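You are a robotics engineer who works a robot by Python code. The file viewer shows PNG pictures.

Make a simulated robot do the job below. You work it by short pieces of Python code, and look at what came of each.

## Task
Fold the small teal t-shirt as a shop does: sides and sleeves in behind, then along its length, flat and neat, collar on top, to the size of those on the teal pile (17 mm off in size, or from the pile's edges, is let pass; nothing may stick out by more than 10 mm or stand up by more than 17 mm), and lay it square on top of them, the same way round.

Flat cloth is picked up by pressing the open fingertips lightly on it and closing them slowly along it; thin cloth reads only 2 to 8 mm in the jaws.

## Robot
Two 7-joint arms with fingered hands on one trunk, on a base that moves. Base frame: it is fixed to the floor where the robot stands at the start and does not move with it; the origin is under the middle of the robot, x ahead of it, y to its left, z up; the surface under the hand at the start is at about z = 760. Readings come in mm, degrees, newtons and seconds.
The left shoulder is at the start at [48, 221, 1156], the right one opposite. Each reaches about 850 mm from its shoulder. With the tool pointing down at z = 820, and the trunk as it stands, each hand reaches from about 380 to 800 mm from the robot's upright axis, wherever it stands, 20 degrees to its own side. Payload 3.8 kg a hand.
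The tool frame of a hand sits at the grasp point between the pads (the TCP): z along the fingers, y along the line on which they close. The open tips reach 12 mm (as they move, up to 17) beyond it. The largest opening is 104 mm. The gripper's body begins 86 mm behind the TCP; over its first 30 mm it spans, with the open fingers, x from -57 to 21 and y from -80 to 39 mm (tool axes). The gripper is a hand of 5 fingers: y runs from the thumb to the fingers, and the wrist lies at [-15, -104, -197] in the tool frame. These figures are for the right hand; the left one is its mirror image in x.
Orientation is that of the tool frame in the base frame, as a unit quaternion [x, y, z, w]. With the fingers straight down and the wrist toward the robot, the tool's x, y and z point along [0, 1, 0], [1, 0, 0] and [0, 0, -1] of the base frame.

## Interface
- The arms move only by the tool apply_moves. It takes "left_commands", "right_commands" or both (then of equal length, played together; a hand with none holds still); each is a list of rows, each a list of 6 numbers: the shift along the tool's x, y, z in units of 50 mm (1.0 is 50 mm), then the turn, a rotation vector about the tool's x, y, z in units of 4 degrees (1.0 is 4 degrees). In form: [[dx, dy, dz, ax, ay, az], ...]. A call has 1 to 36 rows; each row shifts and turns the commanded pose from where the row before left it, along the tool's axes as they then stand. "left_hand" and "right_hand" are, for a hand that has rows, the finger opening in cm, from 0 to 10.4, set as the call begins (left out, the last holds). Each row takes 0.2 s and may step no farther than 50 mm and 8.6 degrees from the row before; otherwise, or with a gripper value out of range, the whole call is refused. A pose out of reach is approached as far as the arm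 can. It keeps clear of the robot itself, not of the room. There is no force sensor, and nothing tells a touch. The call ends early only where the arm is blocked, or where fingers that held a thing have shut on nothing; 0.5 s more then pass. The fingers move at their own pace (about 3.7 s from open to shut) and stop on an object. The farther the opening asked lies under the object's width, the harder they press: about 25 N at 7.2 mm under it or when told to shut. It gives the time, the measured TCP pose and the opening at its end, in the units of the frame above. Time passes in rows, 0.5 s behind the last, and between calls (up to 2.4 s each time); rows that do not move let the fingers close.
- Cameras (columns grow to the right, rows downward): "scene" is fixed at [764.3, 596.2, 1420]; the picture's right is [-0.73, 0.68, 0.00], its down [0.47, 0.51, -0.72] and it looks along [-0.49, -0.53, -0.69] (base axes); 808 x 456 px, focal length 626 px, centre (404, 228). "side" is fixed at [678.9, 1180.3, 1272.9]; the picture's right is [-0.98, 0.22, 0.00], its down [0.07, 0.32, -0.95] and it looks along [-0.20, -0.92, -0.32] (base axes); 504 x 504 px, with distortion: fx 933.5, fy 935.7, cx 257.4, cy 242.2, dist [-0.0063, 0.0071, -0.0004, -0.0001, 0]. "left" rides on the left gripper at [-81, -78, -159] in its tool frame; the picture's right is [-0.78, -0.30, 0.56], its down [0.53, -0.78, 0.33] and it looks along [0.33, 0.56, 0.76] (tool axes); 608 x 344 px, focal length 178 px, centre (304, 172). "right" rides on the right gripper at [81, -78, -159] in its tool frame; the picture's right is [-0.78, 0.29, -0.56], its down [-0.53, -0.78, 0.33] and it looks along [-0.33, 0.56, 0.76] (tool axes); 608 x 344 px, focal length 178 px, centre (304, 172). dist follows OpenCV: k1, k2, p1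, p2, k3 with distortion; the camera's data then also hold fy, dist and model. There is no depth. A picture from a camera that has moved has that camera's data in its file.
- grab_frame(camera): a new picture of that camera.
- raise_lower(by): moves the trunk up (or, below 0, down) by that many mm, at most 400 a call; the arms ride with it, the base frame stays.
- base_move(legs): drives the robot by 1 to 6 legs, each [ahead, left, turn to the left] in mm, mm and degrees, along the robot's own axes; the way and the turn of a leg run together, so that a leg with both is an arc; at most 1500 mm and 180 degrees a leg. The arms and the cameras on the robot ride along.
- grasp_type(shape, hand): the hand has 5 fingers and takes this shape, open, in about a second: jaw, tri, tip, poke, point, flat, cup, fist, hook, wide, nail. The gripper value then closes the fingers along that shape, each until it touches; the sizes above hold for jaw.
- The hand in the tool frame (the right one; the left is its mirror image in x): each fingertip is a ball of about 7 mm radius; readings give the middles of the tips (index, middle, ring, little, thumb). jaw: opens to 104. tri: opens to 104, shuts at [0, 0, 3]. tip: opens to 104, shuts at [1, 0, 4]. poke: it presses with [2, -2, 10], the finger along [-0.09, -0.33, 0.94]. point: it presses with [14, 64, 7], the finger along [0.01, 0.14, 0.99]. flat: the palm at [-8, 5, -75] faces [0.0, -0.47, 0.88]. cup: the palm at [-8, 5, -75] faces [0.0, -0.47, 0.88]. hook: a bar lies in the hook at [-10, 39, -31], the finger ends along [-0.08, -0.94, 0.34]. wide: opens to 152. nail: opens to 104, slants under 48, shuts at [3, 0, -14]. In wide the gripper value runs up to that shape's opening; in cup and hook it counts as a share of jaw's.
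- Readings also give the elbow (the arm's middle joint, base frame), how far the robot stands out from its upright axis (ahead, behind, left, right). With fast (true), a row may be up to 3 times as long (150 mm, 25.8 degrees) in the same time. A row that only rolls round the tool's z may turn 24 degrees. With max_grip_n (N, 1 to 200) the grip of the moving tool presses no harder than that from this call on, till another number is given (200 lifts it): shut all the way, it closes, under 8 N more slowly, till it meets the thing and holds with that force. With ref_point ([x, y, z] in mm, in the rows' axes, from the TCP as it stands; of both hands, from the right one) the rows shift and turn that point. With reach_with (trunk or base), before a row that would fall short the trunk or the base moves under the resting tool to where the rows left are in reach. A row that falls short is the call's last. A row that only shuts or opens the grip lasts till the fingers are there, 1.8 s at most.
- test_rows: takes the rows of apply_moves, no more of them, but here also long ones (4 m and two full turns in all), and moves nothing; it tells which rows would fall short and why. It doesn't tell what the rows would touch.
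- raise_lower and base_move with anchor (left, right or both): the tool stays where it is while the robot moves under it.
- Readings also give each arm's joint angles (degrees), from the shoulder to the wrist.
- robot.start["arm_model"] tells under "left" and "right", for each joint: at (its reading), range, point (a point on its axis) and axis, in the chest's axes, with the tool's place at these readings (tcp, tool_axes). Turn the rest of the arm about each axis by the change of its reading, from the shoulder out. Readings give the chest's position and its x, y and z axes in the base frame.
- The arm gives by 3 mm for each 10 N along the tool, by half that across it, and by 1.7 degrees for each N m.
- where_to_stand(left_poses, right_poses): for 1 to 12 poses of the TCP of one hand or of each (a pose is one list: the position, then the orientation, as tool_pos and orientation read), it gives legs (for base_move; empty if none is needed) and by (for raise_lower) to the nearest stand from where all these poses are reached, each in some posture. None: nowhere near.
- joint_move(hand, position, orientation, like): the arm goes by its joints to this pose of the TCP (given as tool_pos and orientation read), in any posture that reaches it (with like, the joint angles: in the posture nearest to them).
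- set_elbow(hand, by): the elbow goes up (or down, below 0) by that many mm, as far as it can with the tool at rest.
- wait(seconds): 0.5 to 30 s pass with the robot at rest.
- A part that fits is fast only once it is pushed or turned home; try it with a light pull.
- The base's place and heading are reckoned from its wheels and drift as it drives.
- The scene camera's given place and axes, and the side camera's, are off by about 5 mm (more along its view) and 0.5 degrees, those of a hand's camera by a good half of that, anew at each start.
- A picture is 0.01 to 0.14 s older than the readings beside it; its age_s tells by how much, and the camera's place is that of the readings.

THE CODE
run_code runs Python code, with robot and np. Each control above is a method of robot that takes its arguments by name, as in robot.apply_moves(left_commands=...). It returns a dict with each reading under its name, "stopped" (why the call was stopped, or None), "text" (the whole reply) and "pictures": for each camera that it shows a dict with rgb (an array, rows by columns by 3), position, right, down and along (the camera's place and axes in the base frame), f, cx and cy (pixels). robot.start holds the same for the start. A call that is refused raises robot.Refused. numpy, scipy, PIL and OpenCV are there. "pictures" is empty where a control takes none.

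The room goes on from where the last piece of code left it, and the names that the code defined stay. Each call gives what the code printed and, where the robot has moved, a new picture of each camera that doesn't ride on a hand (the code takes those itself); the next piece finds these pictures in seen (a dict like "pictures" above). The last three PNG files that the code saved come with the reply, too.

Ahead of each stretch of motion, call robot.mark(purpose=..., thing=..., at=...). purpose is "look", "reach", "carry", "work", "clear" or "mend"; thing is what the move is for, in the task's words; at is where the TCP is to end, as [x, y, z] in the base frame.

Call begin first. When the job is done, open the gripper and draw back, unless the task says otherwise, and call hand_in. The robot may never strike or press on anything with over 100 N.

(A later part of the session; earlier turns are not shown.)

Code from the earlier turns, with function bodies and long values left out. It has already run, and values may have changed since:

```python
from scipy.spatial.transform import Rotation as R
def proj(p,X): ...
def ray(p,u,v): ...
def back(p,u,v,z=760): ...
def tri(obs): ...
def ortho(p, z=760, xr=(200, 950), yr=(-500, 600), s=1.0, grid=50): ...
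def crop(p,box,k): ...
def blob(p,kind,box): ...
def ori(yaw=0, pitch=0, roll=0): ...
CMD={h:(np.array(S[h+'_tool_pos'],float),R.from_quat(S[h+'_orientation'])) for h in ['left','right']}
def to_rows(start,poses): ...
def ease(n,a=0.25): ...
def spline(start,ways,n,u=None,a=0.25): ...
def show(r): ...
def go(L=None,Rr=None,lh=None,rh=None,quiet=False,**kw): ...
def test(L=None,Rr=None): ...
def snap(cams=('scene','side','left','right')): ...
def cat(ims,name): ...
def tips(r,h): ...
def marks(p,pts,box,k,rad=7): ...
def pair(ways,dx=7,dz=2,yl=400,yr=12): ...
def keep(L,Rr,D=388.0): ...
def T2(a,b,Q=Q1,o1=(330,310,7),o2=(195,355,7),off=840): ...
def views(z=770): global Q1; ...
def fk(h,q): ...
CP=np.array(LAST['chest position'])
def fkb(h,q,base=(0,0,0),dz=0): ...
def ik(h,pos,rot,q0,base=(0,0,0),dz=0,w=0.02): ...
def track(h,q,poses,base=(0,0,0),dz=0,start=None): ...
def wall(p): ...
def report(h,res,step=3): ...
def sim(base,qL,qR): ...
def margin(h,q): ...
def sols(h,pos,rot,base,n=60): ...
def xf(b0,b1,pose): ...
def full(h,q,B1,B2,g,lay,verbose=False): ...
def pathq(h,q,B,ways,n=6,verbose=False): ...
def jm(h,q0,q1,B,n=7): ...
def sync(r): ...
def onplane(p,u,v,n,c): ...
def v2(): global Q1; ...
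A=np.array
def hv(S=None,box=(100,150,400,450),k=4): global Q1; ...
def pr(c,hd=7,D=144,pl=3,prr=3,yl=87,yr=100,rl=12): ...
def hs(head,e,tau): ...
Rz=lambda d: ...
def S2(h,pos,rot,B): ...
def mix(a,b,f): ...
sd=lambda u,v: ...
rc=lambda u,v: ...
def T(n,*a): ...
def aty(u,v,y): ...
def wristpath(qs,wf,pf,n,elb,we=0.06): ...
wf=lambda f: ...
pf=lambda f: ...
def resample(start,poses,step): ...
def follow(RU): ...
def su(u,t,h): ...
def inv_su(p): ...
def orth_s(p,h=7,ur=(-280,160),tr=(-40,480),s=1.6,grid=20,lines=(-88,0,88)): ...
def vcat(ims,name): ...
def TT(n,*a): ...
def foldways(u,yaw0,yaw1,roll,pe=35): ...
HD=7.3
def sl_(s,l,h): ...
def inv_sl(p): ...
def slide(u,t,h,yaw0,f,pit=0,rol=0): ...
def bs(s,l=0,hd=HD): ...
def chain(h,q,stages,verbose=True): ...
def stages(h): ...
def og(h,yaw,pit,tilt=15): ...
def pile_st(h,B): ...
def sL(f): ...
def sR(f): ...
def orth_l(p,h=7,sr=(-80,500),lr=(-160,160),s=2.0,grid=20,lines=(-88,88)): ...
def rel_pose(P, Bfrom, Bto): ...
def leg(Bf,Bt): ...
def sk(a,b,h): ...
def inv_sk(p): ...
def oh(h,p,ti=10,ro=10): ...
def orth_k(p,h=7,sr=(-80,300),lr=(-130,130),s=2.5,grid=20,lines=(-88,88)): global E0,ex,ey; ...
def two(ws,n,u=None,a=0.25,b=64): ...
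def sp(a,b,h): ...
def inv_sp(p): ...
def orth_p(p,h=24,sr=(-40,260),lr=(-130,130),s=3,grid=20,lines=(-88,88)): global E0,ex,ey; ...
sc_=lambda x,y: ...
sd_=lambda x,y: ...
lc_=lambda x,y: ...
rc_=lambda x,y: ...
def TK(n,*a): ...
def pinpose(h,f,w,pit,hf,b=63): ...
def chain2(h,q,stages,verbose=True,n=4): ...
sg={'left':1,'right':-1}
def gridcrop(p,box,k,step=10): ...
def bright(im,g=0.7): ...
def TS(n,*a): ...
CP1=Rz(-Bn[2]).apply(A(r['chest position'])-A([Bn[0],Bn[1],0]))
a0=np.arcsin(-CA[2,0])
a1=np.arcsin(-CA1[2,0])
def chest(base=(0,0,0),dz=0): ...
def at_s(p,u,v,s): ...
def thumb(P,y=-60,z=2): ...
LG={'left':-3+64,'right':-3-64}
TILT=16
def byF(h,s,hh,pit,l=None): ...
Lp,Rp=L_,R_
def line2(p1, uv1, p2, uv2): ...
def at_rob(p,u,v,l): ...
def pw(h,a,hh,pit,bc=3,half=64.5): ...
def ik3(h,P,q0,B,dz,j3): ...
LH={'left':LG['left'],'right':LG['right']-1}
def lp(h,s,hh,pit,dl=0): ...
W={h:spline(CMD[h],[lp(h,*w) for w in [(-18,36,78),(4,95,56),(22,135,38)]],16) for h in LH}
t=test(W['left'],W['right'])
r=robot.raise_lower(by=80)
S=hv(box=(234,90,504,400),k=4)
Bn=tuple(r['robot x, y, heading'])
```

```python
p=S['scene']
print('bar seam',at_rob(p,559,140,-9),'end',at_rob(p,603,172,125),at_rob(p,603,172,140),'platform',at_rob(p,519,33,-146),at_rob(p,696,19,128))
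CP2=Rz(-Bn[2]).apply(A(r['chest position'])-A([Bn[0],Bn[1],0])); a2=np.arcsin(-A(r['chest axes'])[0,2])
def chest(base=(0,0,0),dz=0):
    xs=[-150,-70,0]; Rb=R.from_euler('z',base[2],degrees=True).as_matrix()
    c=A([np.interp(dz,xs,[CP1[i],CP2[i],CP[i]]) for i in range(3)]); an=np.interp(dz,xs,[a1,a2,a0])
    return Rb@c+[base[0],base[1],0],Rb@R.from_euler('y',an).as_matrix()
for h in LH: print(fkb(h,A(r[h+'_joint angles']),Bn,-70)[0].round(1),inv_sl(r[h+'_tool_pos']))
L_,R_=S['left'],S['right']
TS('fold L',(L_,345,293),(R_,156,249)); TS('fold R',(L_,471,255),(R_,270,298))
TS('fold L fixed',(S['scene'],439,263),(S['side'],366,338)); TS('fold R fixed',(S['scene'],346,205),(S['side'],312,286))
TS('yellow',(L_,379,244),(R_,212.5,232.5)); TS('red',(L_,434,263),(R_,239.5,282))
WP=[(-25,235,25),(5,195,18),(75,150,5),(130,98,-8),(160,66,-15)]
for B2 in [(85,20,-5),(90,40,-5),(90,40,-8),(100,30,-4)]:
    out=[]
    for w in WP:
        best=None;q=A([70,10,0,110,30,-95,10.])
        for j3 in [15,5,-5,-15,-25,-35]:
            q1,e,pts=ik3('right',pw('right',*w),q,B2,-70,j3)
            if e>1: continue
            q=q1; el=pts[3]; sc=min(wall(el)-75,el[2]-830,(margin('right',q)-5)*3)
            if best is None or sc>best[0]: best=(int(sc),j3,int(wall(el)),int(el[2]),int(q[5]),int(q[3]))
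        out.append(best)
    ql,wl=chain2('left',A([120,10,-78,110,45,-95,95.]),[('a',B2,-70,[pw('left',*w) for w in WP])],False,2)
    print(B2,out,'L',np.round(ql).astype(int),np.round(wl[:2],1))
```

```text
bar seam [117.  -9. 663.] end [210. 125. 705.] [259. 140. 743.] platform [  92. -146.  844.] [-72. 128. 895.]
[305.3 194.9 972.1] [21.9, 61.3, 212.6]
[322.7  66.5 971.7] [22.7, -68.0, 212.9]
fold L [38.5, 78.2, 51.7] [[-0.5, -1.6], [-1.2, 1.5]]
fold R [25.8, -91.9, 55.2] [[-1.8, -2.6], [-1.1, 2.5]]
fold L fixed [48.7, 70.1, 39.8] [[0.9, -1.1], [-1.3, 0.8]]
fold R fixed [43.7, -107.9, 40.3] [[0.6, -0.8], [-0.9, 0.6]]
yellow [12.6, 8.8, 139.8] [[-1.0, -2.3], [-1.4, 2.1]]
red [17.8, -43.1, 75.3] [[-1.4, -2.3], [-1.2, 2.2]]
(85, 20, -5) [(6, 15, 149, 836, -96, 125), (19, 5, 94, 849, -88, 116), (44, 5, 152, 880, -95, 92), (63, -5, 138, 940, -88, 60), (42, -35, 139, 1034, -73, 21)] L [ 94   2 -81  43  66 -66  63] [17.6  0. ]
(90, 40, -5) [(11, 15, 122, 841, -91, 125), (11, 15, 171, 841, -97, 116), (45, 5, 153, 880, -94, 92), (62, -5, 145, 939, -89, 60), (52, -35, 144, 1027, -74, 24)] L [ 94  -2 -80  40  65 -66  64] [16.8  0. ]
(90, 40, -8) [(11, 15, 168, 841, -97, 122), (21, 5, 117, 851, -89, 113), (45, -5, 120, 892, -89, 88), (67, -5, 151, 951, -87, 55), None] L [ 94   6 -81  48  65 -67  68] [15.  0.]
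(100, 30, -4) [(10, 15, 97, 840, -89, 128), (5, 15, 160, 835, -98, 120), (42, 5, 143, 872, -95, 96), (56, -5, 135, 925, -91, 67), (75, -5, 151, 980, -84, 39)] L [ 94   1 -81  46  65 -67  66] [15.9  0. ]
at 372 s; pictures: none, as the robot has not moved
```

```python
B2=(105,35,-8); HALF=66
def pw(h,a,hh,pit,bc=6,yaw=7.3):
    return (sp(a,bc,hh)+Rz(yaw).apply([0,sg[h]*HALF,0]),og(h,yaw,pit,TILT))
car={h:pw(h,-25,252,25) for h in LH}
for j3 in [20,10,0,-10,-20]:
    q1,e,pts=ik3('right',car['right'],A([70,10,0,110,30,-95,10.]),B2,-70,j3); print(np.round(q1).astype(int),round(e,1),pts[3].round(),int(wall(pts[3])))
for h in LH:
    q,_=chain2(h,A(r[h+'_joint angles']),[('carry',Bn,-70,[rel_pose(car[h],Bn,B2)])],n=8)
    chain2(h,q,[(str(w),B2,-70,[pw(h,*w)]) for w in [(-25,252,25),(0,200,18),(75,150,5),(130,98,-8),(160,66,-15),(172,66,-8)]])
W={h:spline(CMD[h],[rel_pose(car[h],Bn,B2)],14) for h in LH}
print([inv_sl(W[h][-1][0]) for h in LH])
t=test(W['left'],W['right'])
W2={h:W[h]+spline(W[h][-1],[rel_pose(pw(h,*w),Bn,B2) for w in [(0,200,18),(75,150,5),(130,98,-8),(160,66,-15),(172,66,-8)]],18) for h in LH}
t=test(W2['left'],W2['right'])
```

```text
[  47   -7   20  126   28 -108  -12] 0.0 [ 339. -195.  856.] 217
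[ 40  19  10 126  47 -92   7] 0.0 [ 287. -315.  850.] 103
[ 37  48   0 127  62 -70  23] 0.0 [ 226. -426.  915.] -1
[ 40  67 -10 127  70 -55  30] 0.0 [ 193. -471.  988.] -42
[ 47  75 -20 127  72 -47  34] 0.0 [ 181. -483. 1027.] -52
  carry    [  58   -6  -51  118  -20 -110   58] m 4 e 0.0 wall 700 elb [-31 246 891] wr [  25   32 1135]
  (-25, 252, 25) [  58   -6  -51  118  -20 -110   58] m 4 e 0.0 wall 562 elb [420 159 891] wr [ 417  -62 1135]
  (0, 200, 18) [  53   -4  -47  114  -15 -105   60] m 5 e 0.0 wall 565 elb [407 173 872] wr [ 458  -56 1103]
  (75, 150, 5) [ 55  -5 -35  97  -4 -97  56] m 11 e 0.0 wall 574 elb [417 171 883] wr [ 568  -41 1085]
  (130, 98, -8) [ 62  -7 -27  75   6 -91  51] m 15 e 0.0 wall 560 elb [436 160 910] wr [ 665  -28 1055]
  (160, 66, -15) [ 68  -9 -23  57  10 -85  48] m 13 e 0.0 wall 549 elb [453 150 940] wr [ 719  -21 1031]
  (172, 66, -8) [ 65  -8 -26  61   7 -81  49] m 14 e 0.0 wall 550 elb [447 157 927] wr [ 706  -22 1023]
  carry    [ 39  29   7 127  53 -85  13] m 16 e 0.0 wall 162 elb [ -41 -293  864] wr [ 130 -216 1135]
  (-25, 252, 25) [ 39  29   7 127  53 -85  13] m 17 e 0.0 wall 63 elb [ 266 -357  864] wr [ 451 -329 1135]
  (0, 200, 18) [ 39  28   1 119  50 -84  12] m 18 e 0.0 wall 64 elb [ 269 -352  862] wr [ 492 -324 1103]
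  (75, 150, 5) [ 54  23 -12  94  45 -86  10] m 28 e 0.0 wall 68 elb [ 334 -331  895] wr [ 602 -309 1085]
  (130, 98, -8) [ 69  15 -19  64  42 -85   5] m 28 e 0.0 wall 85 elb [ 389 -297  943] wr [ 699 -295 1055]
  (160, 66, -15) [ 82   7 -22  32  41 -79  -3] m 30 e 0.0 wall 113 elb [ 426 -261 1005] wr [ 753 -288 1031]
  (172, 66, -8) [ 77   9 -21  42  41 -75  -3] m 30 e 0.0 wall 133 elb [ 415 -271  978] wr [ 741 -290 1023]
[[-92.2, -83.0, 252.0], [-56.7, -210.2, 252.0]]
every row is in reach
left fingertips at the last pose, as now bent (base frame): [[222.0, 30.0, 1016.0], [216.0, 48.0, 1010.0], [203.0, 62.0, 1007.0], [194.0, 76.0, 1014.0], [206.0, 30.0, 1009.0]]
right fingertips at the last pose, as now bent (base frame): [[263.0, -77.0, 1012.0], [275.0, -93.0, 1008.0], [275.0, -108.0, 1006.0], [281.0, -126.0, 1014.0], [253.0, -89.0, 1005.0]]
every row is in reach
left fingertips at the last pose, as now bent (base frame): [[402.0, 107.0, 825.0], [393.0, 124.0, 819.0], [379.0, 138.0, 820.0], [375.0, 154.0, 828.0], [385.0, 107.0, 827.0]]
right fingertips at the last pose, as now bent (base frame): [[443.0, 2.0, 824.0], [451.0, -15.0, 818.0], [451.0, -30.0, 819.0], [462.0, -47.0, 827.0], [431.0, -10.0, 825.0]]
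at 373 s; pictures: scene, side
```

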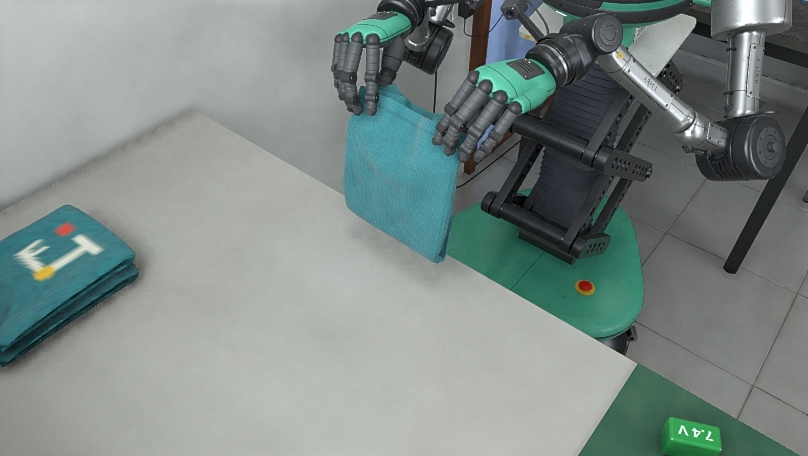

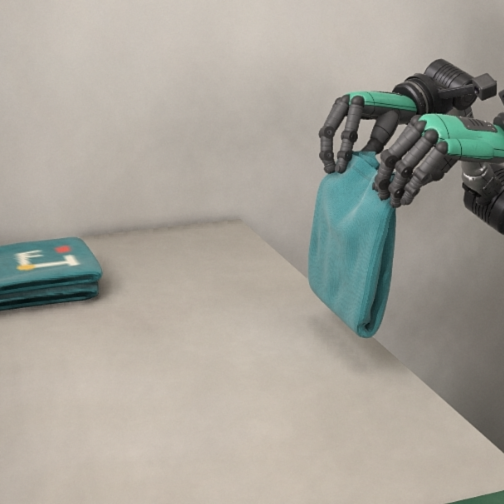

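```python
print('floor line',[inv_sl(back(Rp,u,v,0)) for u,v in [(338,250),(337,295),(335.5,328)]])
print('table right edge',[inv_sl(back(S['scene'],u,v,759)) for u,v in [(193,112),(130,145),(60,181),(0,212)]])
print('wall formula in sl',[inv_sl(A([x,-410+0.115*(x-360),759])) for x in [360,600,850]])
print('floor line left cam',[inv_sl(back(Lp,u,v,0)) for u,v in [(420,142),(470,176),(560,240),(600,268)]])
print('floor line scene',[inv_sl(back(S['scene'],u,v,0)) for u,v in [(418,213)]])
bright(gridcrop(Lp,(390,110,608,290),5),0.5).save('/tmp/a.png')
bright(gridcrop(S['scene'],(0,90,260,260),5),0.9).save('/tmp/b.png')
print(inv_sl(car['right'][0]+car['right'][1].apply([-15,-104,-197])),inv_sl(fkb('right',A([39,29,7,127,53,-85,13.]),B2,-70)[2][5]),inv_sl(fkb('right',A([39,29,7,127,53,-85,13.]),B2,-70)[2][6]))
```

```text
floor line [[335.7, -546.0, -759.0], [101.9, -544.7, -759.0], [-23.3, -540.2, -759.0]]
table right edge [[6.0, -545.0, 0.0], [141.3, -544.8, 0.0], [271.9, -546.3, 0.0], [371.2, -547.1, 0.0]]
wall formula in sl [[-1.2, -544.3, 0.0], [240.4, -547.4, 0.0], [492.0, -550.6, 0.0]]
floor line left cam [[574.8, -541.9, -759.0], [234.7, -540.4, -759.0], [-93.4, -530.9, -759.0], [-180.9, -529.4, -759.0]]
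floor line scene [[-699.7, -549.8, -759.0]]
[99.8, -475.6, 375.9] [96.0, -475.0, 380.6] [144.4, -463.3, 357.3]
at 373 s; pictures: a.png, b.png
```

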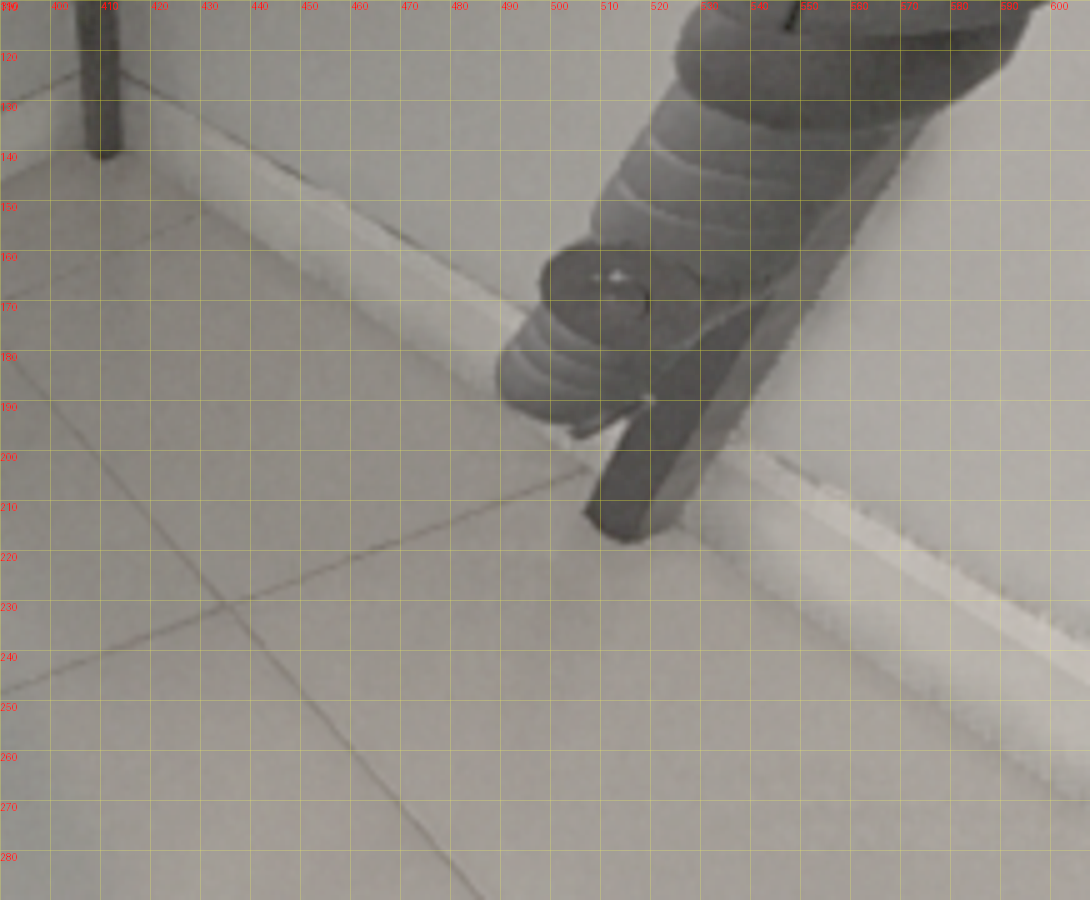

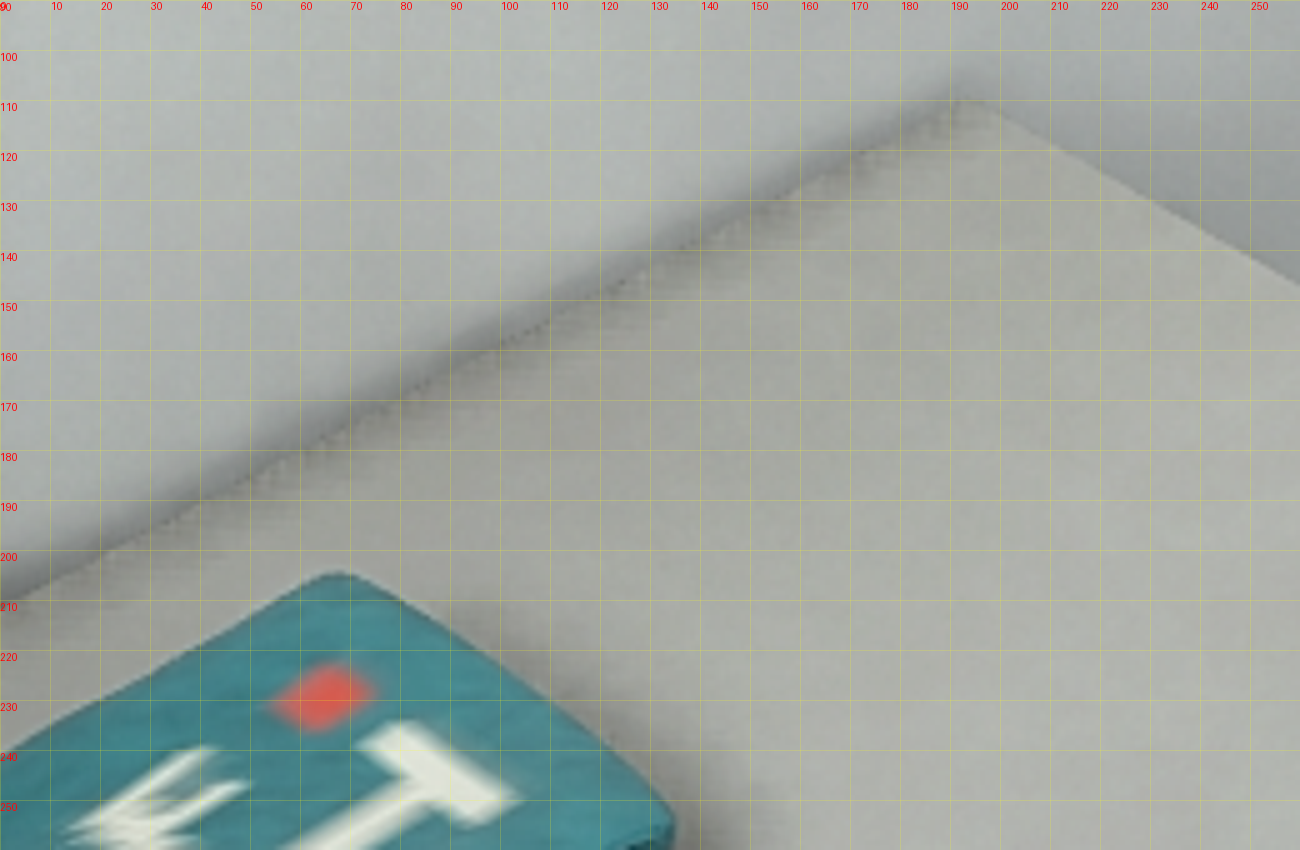

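```python
car={h:pw(h,-25,252,25,bc=26) for h in LH}
W={h:spline(CMD[h],[rel_pose(car[h],Bn,B2)],12) for h in LH}
t=test(W['left'],W['right'])
if 'every row is in reach' in t['text']:
    robot.mark(purpose='carry',thing='small teal t-shirt',at=[float(x) for x in W['left'][-1][0]])
    r=go(W['left'],W['right'])
    if r['stopped']: sync(r)
    for h in LH:
        chain2(h,A(r[h+'_joint angles']),[(str(w),B2,-70,[pw(h,*w)]) for w in [(-25,252,25,26),(0,200,18),(75,150,5),(130,98,-8),(160,66,-15)]])
        print(fkb(h,A(r[h+'_joint angles']),B2,-70)[2][3].round(),wall(fkb(h,A(r[h+'_joint angles']),B2,-70)[2][3]))
    S=hv(box=(204,40,504,340),k=3)
```

```text
every row is in reach
left fingertips at the last pose, as now bent (base frame): [[214.0, 48.0, 1016.0], [208.0, 66.0, 1011.0], [195.0, 80.0, 1007.0], [186.0, 95.0, 1015.0], [198.0, 48.0, 1009.0]]
right fingertips at the last pose, as now bent (base frame): [[255.0, -59.0, 1012.0], [267.0, -75.0, 1008.0], [268.0, -90.0, 1005.0], [274.0, -108.0, 1014.0], [245.0, -70.0, 1005.0]]
left [ 202.    53.7 1013.8] err [-1.1 -0.5  2.8] rot [-0.3  0.1 -0.3] w 0.0 j [62.8, 1.0, -52.0, 122.5, -11.4, -113.3, 63.6] elb [-17.9, 282.0, 906.1]
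right [ 254.2  -67.5 1012.6] err [-0.2 -0.1  1.6] rot [0.2 0.  0. ] w 0.0 j [39.0, 32.5, 2.5, 128.4, 53.3, -82.6, 18.3] elb [-42.2, -308.1, 871.9]
t 376.3 stopped None chest [-263.7, 45.5, 1087.9] base [-301.2, 41.5, 7.6]
  (-25, 252, 25, 26) [  62    1  -52  122  -13 -113   63] m 2 e 0.0 wall 589 elb [439 189 902] wr [ 414  -42 1135]
  (0, 200, 18) [  58    0  -50  114  -10 -106   65] m 3 e 0.0 wall 590 elb [426 190 886] wr [ 458  -56 1103]
  (75, 150, 5) [ 59  -1 -40  97   2 -97  61] m 10 e 0.0 wall 591 elb [432 189 893] wr [ 568  -41 1085]
  (130, 98, -8) [ 64  -3 -32  75  11 -90  55] m 19 e 0.0 wall 575 elb [446 176 917] wr [ 665  -28 1055]
  (160, 66, -15) [ 70  -6 -29  57  16 -85  51] m 17 e 0.0 wall 560 elb [459 162 944] wr [ 719  -21 1031]
[443. 191. 906.] 591.5784613380478
  (-25, 252, 25, 26) [ 38  33   3 129  53 -82  18] m 15 e 0.0 wall 50 elb [ 260 -371  872] wr [ 448 -309 1135]
  (0, 200, 18) [ 39  33  -1 119  53 -81  14] m 17 e 0.0 wall 50 elb [ 262 -370  872] wr [ 492 -324 1103]
  (75, 150, 5) [ 55  26 -15  94  48 -84  12] m 28 e 0.0 wall 53 elb [ 331 -344  902] wr [ 602 -309 1085]
  (130, 98, -8) [ 69  17 -23  64  45 -84   6] m 30 e 0.0 wall 74 elb [ 388 -305  947] wr [ 699 -295 1055]
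  (160, 66, -15) [ 83   8 -26  32  44 -79  -2] m 30 e 0.0 wall 107 elb [ 426 -264 1006] wr [ 753 -288 1031]
[ 262. -371.  873.] 50.13702330495897
at 377 s; pictures: scene, side, hands2.png, side2.png
```

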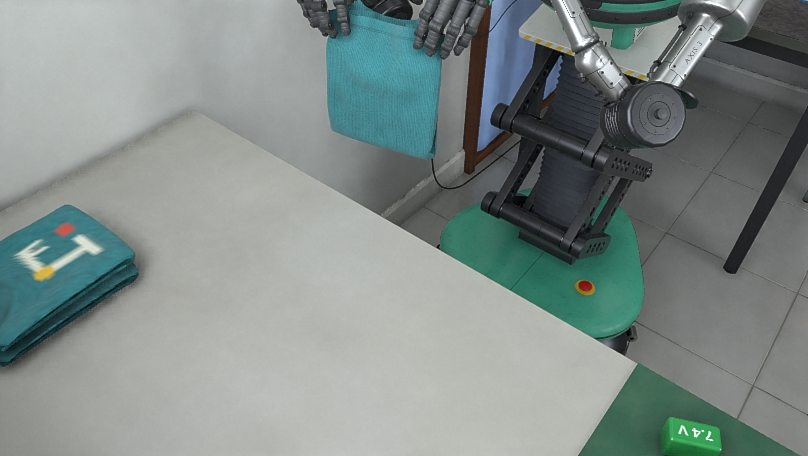

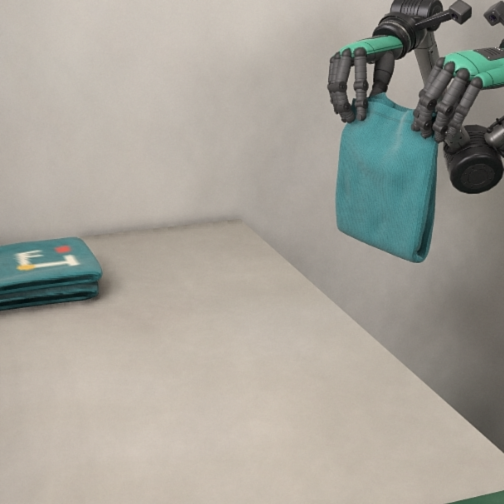

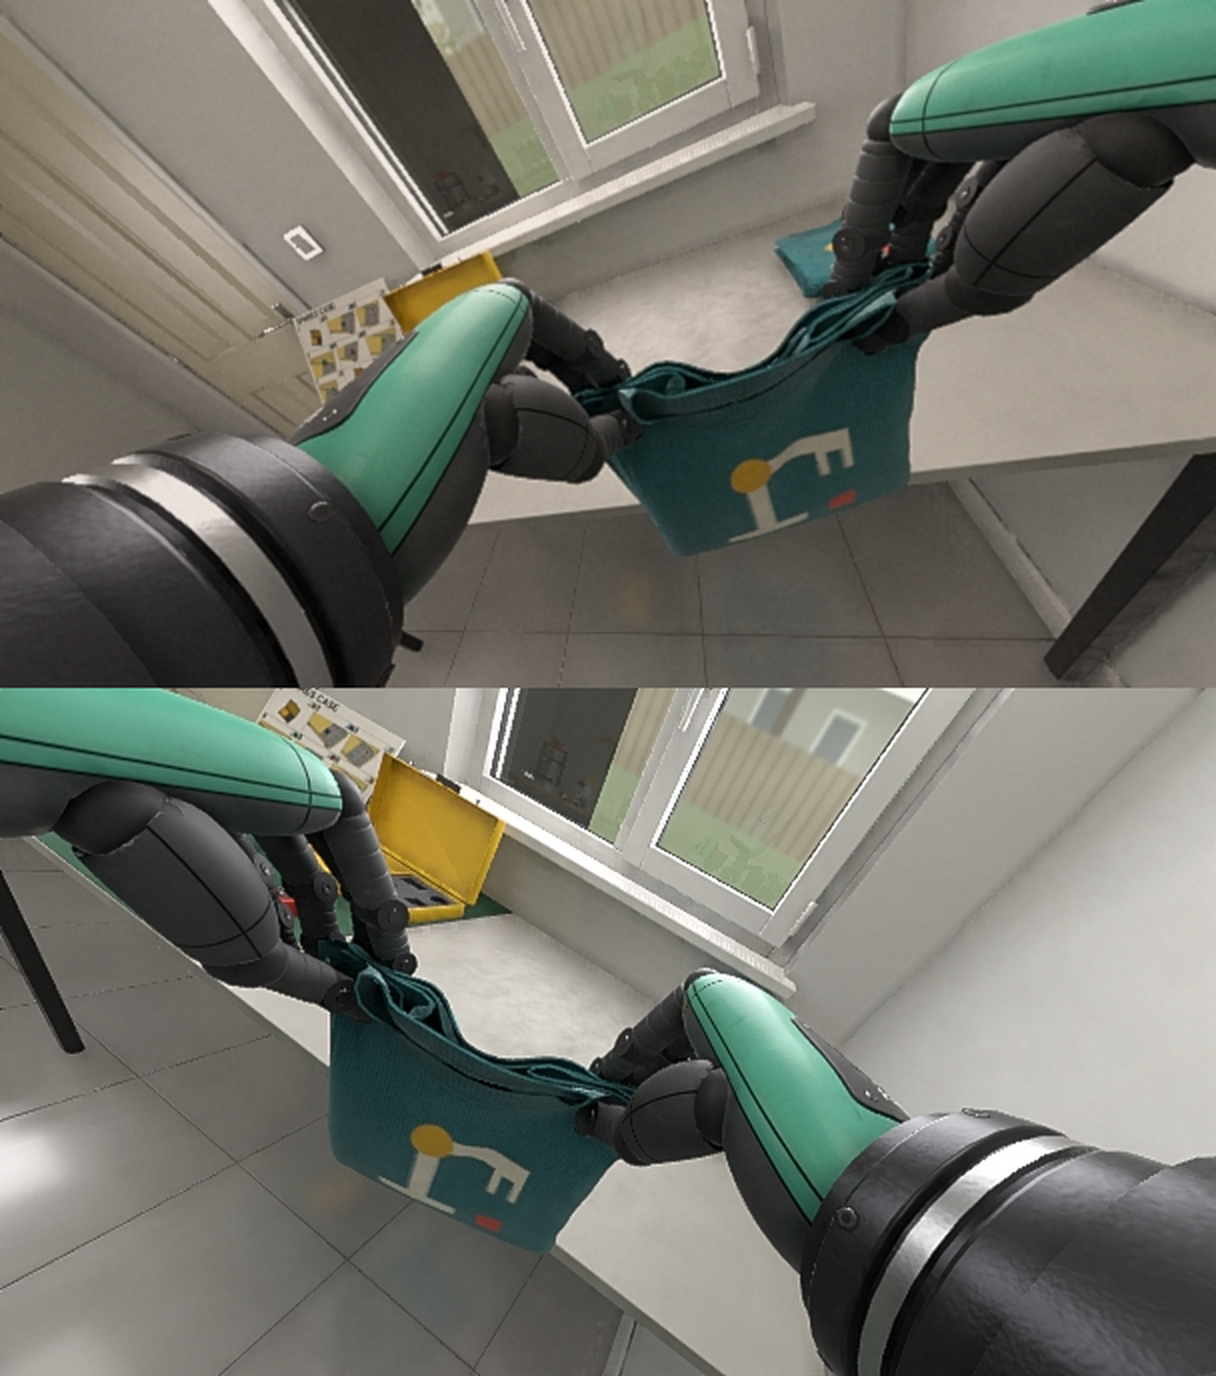

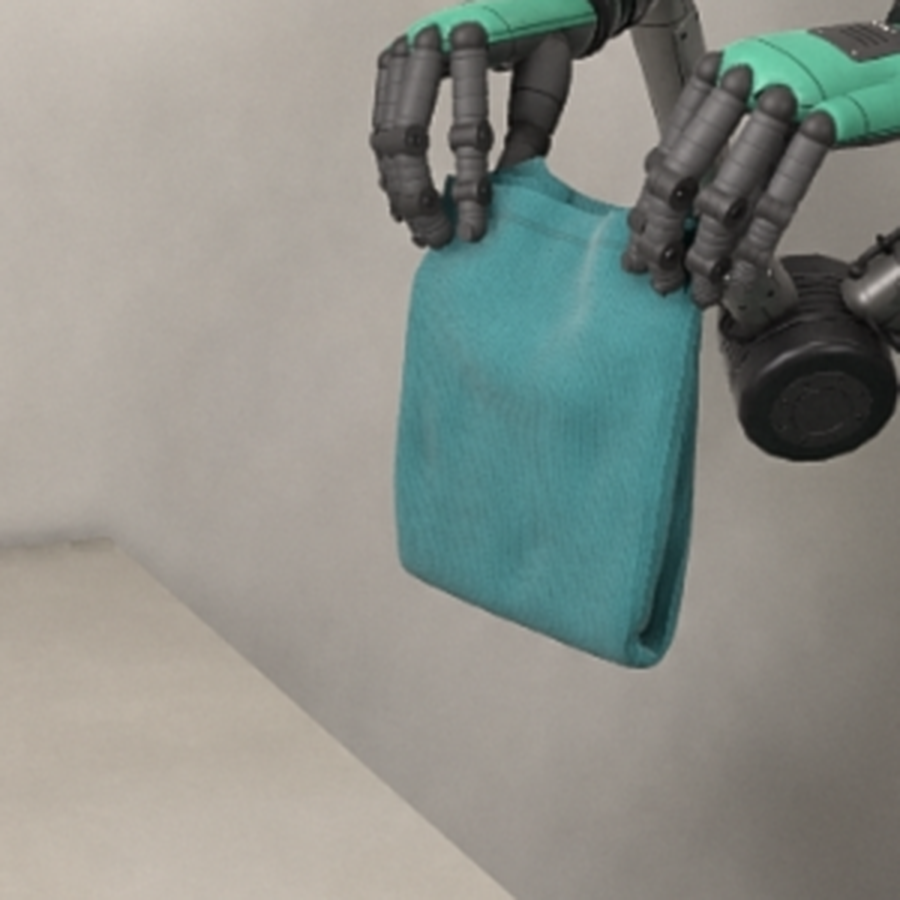

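```python
robot.mark(purpose='carry',thing='small teal t-shirt',at=[float(x) for x in r['right_tool_pos']])
r=robot.set_elbow(hand='right',by=-25); show(r)
h='right'
chain2(h,A(r[h+'_joint angles']),[(str(w),B2,-70,[pw(h,*w)]) for w in [(-25,252,25,26),(0,200,18),(75,150,5),(130,98,-8),(160,66,-15)]])
print(leg(Bn,B2))
for f in [0.25,0.5,0.75,1]:
    lg=A(leg(Bn,B2))*f; th=np.radians(lg[2]); V=A([[np.sin(th),-(1-np.cos(th))],[1-np.cos(th),np.sin(th)]])/th
    d=Rz(Bn[2]).apply(np.r_[V@lg[:2],0]); Bi=(Bn[0]+d[0],Bn[1]+d[1],Bn[2]+lg[2]); pts=fkb(h,A(r[h+'_joint angles']),Bi,-70)[2]
    print(np.round(Bi),pts[3].round(),int(wall(pts[3])),int(wall(pts[5])))
```

```text
left [ 201.9   53.7 1013.9] err [-1.2 -0.5  2.9] rot [-0.3  0.  -0.3] w 0.0 j [62.7, 1.1, -52.0, 122.4, -11.4, -113.1, 63.7] elb [-18.1, 283.0, 906.0]
right [ 254.1  -67.7 1012.8] err [-0.3 -0.3  1.8] rot [0.4 0.  0.2] w 0.0 j [40.1, 19.0, 6.9, 128.4, 46.1, -91.7, 10.4] elb [-33.0, -247.2, 849.9]
t 377.8 stopped None chest [-264.3, 45.1, 1088.8] base [-301.2, 41.4, 7.6]
  (-25, 252, 25, 26) [ 40  19   7 129  46 -92  10] m 15 e 0.0 wall 103 elb [ 286 -315  849] wr [ 448 -309 1135]
  (0, 200, 18) [ 39  20   5 119  45 -90   7] m 17 e 0.0 wall 101 elb [ 283 -317  848] wr [ 492 -324 1103]
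  (75, 150, 5) [ 53  17  -6  94  40 -90   6] m 24 e 0.0 wall 101 elb [ 340 -305  885] wr [ 602 -309 1085]
  (130, 98, -8) [ 67  11 -13  64  36 -88   2] m 25 e 0.0 wall 109 elb [ 392 -281  937] wr [ 699 -295 1055]
  (160, 66, -15) [ 82   6 -16  32  34 -80  -4] m 28 e 0.0 wall 127 elb [ 427 -255 1002] wr [ 753 -288 1031]
[407.577632982256, -4.997130281445995, -15.6]
[-200.   50.    4.] [  50. -255.  849.] 190 210
[-98.  52.  -0.] [ 130. -269.  849.] 166 175
[ 4. 47. -4.] [ 210. -289.  849.] 137 135
[105.  35.  -8.] [ 288. -315.  849.] 103 90
at 378 s; pictures: scene, side
```

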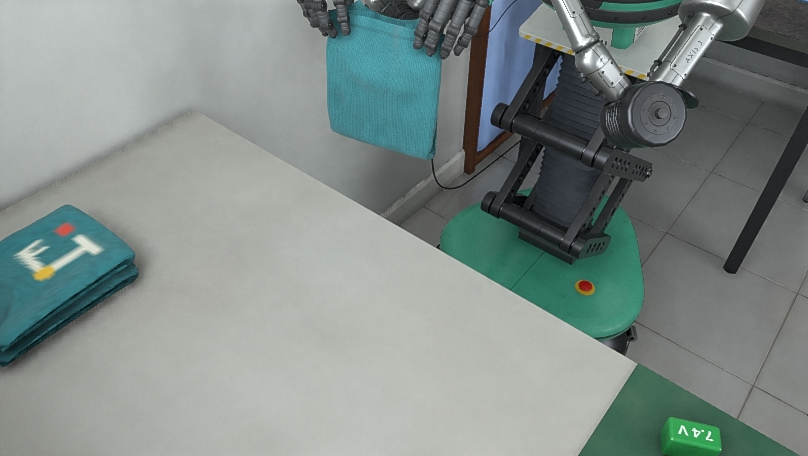

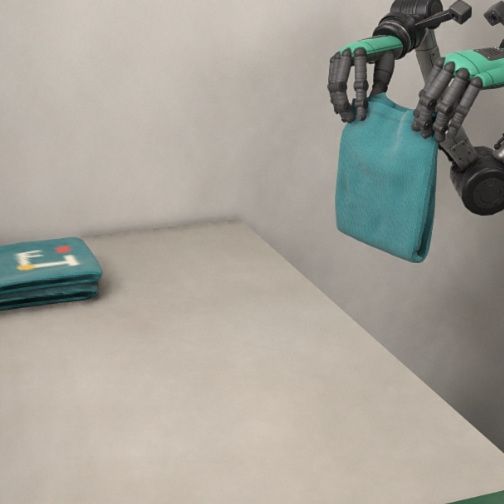

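```python
PILE0=snap(('scene','side'))
robot.mark(purpose='carry',thing='small teal t-shirt',at=[float(x) for x in car['left'][0]])
r=robot.base_move(legs=[leg(Bn,B2)]); sync(r); show(r); print(r['text'])
Bn=tuple(r['robot x, y, heading'])
print([inv_sp(CMD[h][0]) for h in LH])
S=hv(box=(0,20,300,340),k=3)
```

```text
left [ 593.3  -84.9 1014. ] err [0. 0. 0.] rot [0. 0. 0.] w 0.0 j [62.7, 1.1, -52.0, 122.4, -11.4, -113.1, 63.7] elb [443.1, 195.0, 906.1]
right [ 611.1 -215.7 1013. ] err [0. 0. 0.] rot [0. 0. 0.] w 0.0 j [40.1, 19.2, 6.9, 128.4, 46.2, -91.7, 10.5] elb [286.0, -312.2, 850.0]
t 383.1 stopped None chest [142.2, 31.9, 1088.9] base [108.1, 33.5, -8.2]
t: 383.1
left_tool_pos: [593.3, -84.9, 1014.0]
left_orientation: [0.663, 0.704, 0.068, 0.245]
left_gripper_width: 0.0
left_shape: jaw
left_fingertips: [[-8.3, 7.9, 5.4], [10.5, 7.9, 5.0], [28.0, 0.2, -0.1], [41.4, 1.9, -11.5], [-2.6, -8.1, 3.1]]
left_joint angles: [62.7, 1.1, -52.0, 122.4, -11.4, -113.1, 63.7]
left_elbow: [443.1, 195.0, 906.1]
right_tool_pos: [611.1, -215.7, 1013.0]
right_orientation: [0.615, 0.746, 0.252, 0.039]
right_gripper_width: 0.0
right_shape: jaw
right_fingertips: [[6.8, 4.0, 5.0], [-13.5, 5.5, 4.3], [-27.0, 0.0, 1.3], [-43.3, 1.8, -11.7], [-0.2, -12.3, 4.4]]
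right_joint angles: [40.1, 19.2, 6.9, 128.4, 46.2, -91.7, 10.5]
right_elbow: [286.0, -312.2, 850.0]
trunk travel left (down, up): [-165.0, 291.0]
robot x, y, heading: [108.1, 33.5, -8.2]
stands out: [570.0, 360.0, 350.0, 380.0]
chest position: [142.2, 31.9, 1088.9]
chest axes: [[0.9658, -0.1376, -0.2197], [0.141, 0.99, 0.0], [0.2176, -0.0309, 0.9756]]
[[-24.7, 95.5, 255.0], [-25.2, -36.5, 254.0]]
at 384 s; pictures: scene, side, hands2.png, side2.png
```

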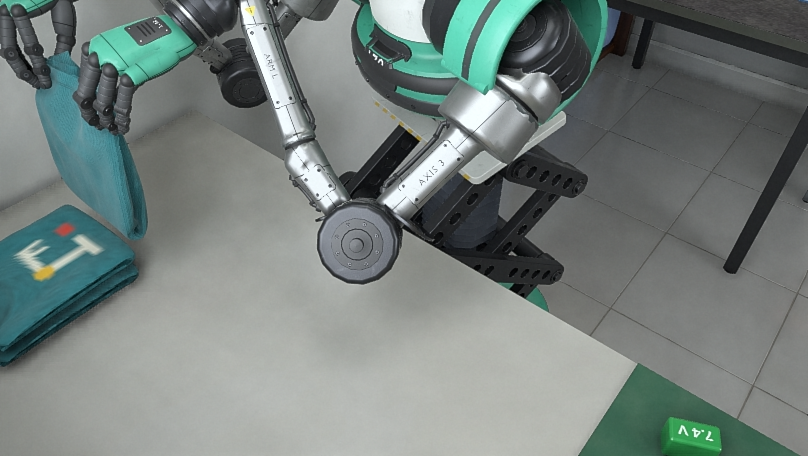

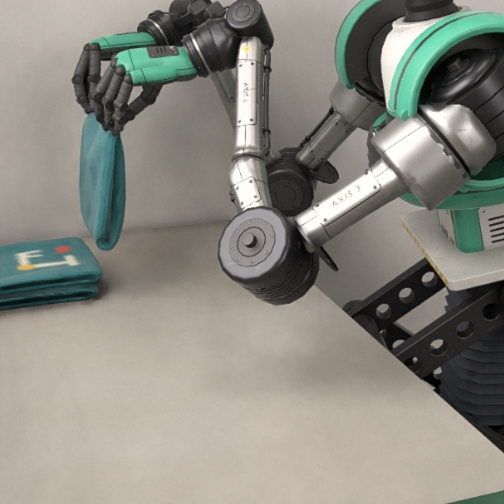

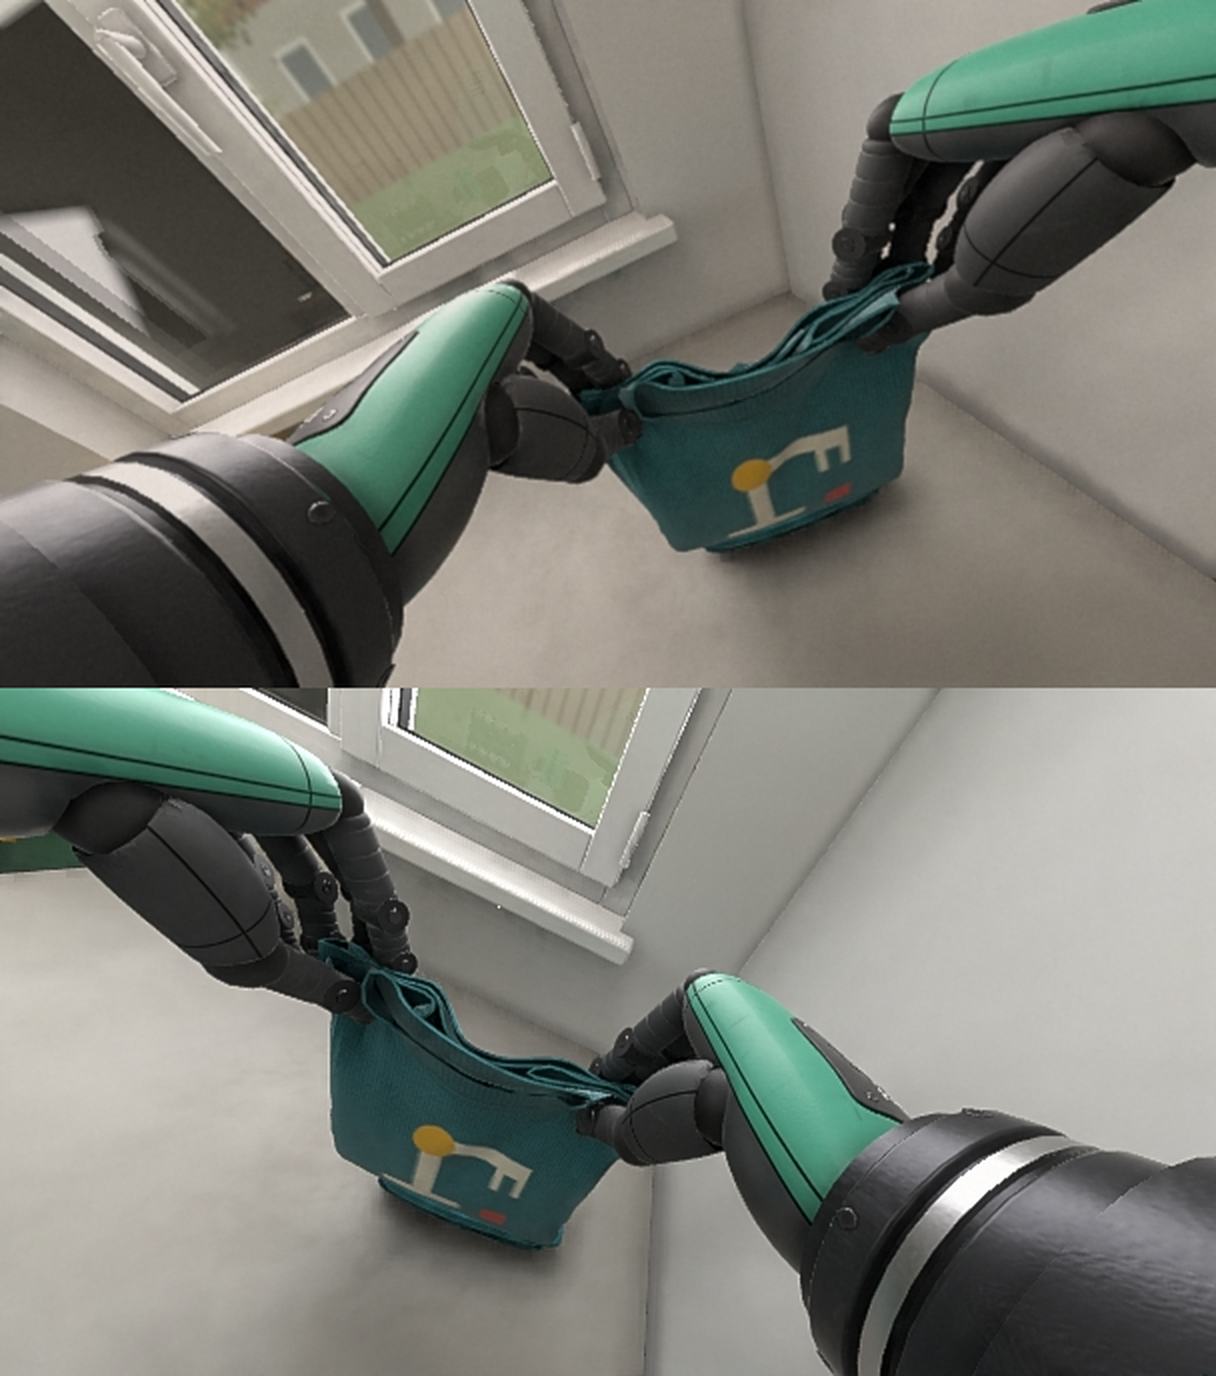

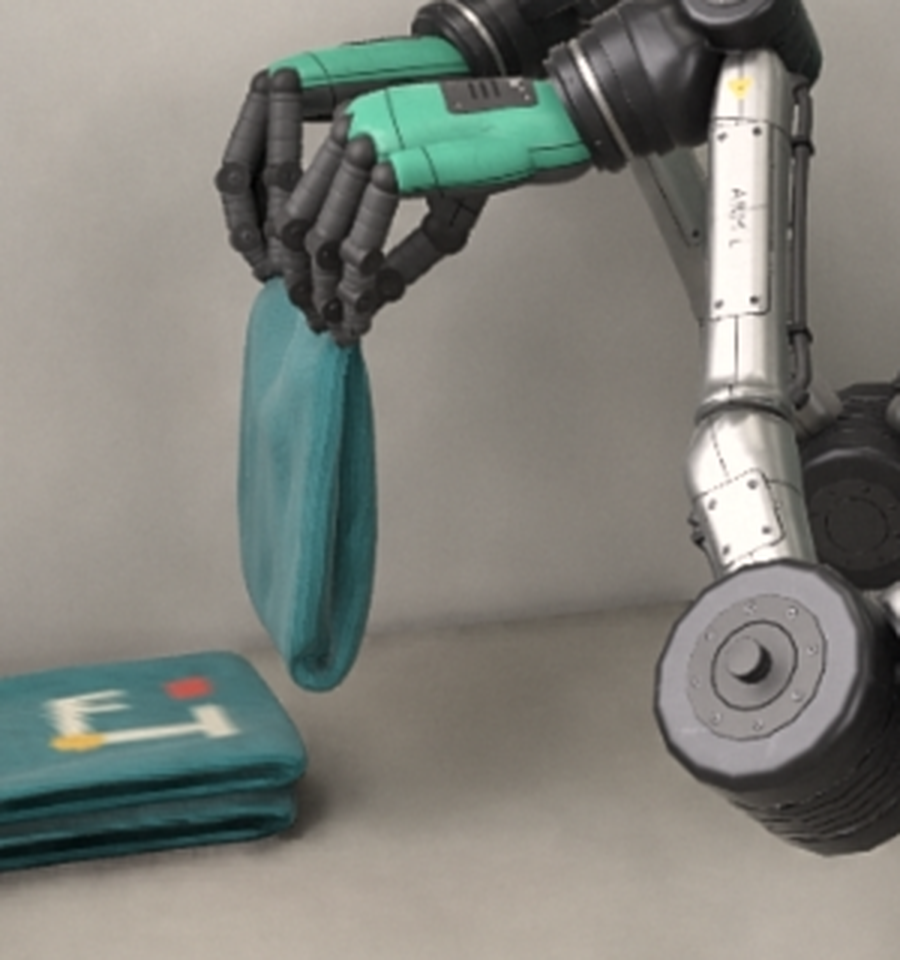

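```python
tp=list(tips(r,'left'))+list(tips(r,'right'))
cat([marks(S['scene'],tp,(0,0,170,160),6),marks(S['side'],tp,(50,20,190,180),6)],'/tmp/a.png')
cat([bright(gridcrop(S['scene'],(0,130,170,310),6)),bright(gridcrop(S['side'],(0,170,140,330),6))],'/tmp/b.png')
vcat([bright(gridcrop(S['left'],(310,190,480,300),7),0.6),bright(gridcrop(S['right'],(150,190,320,300),7),0.6)],'/tmp/c.png')
```

```text
at 384 s; pictures: a.png, b.png, c.png
```

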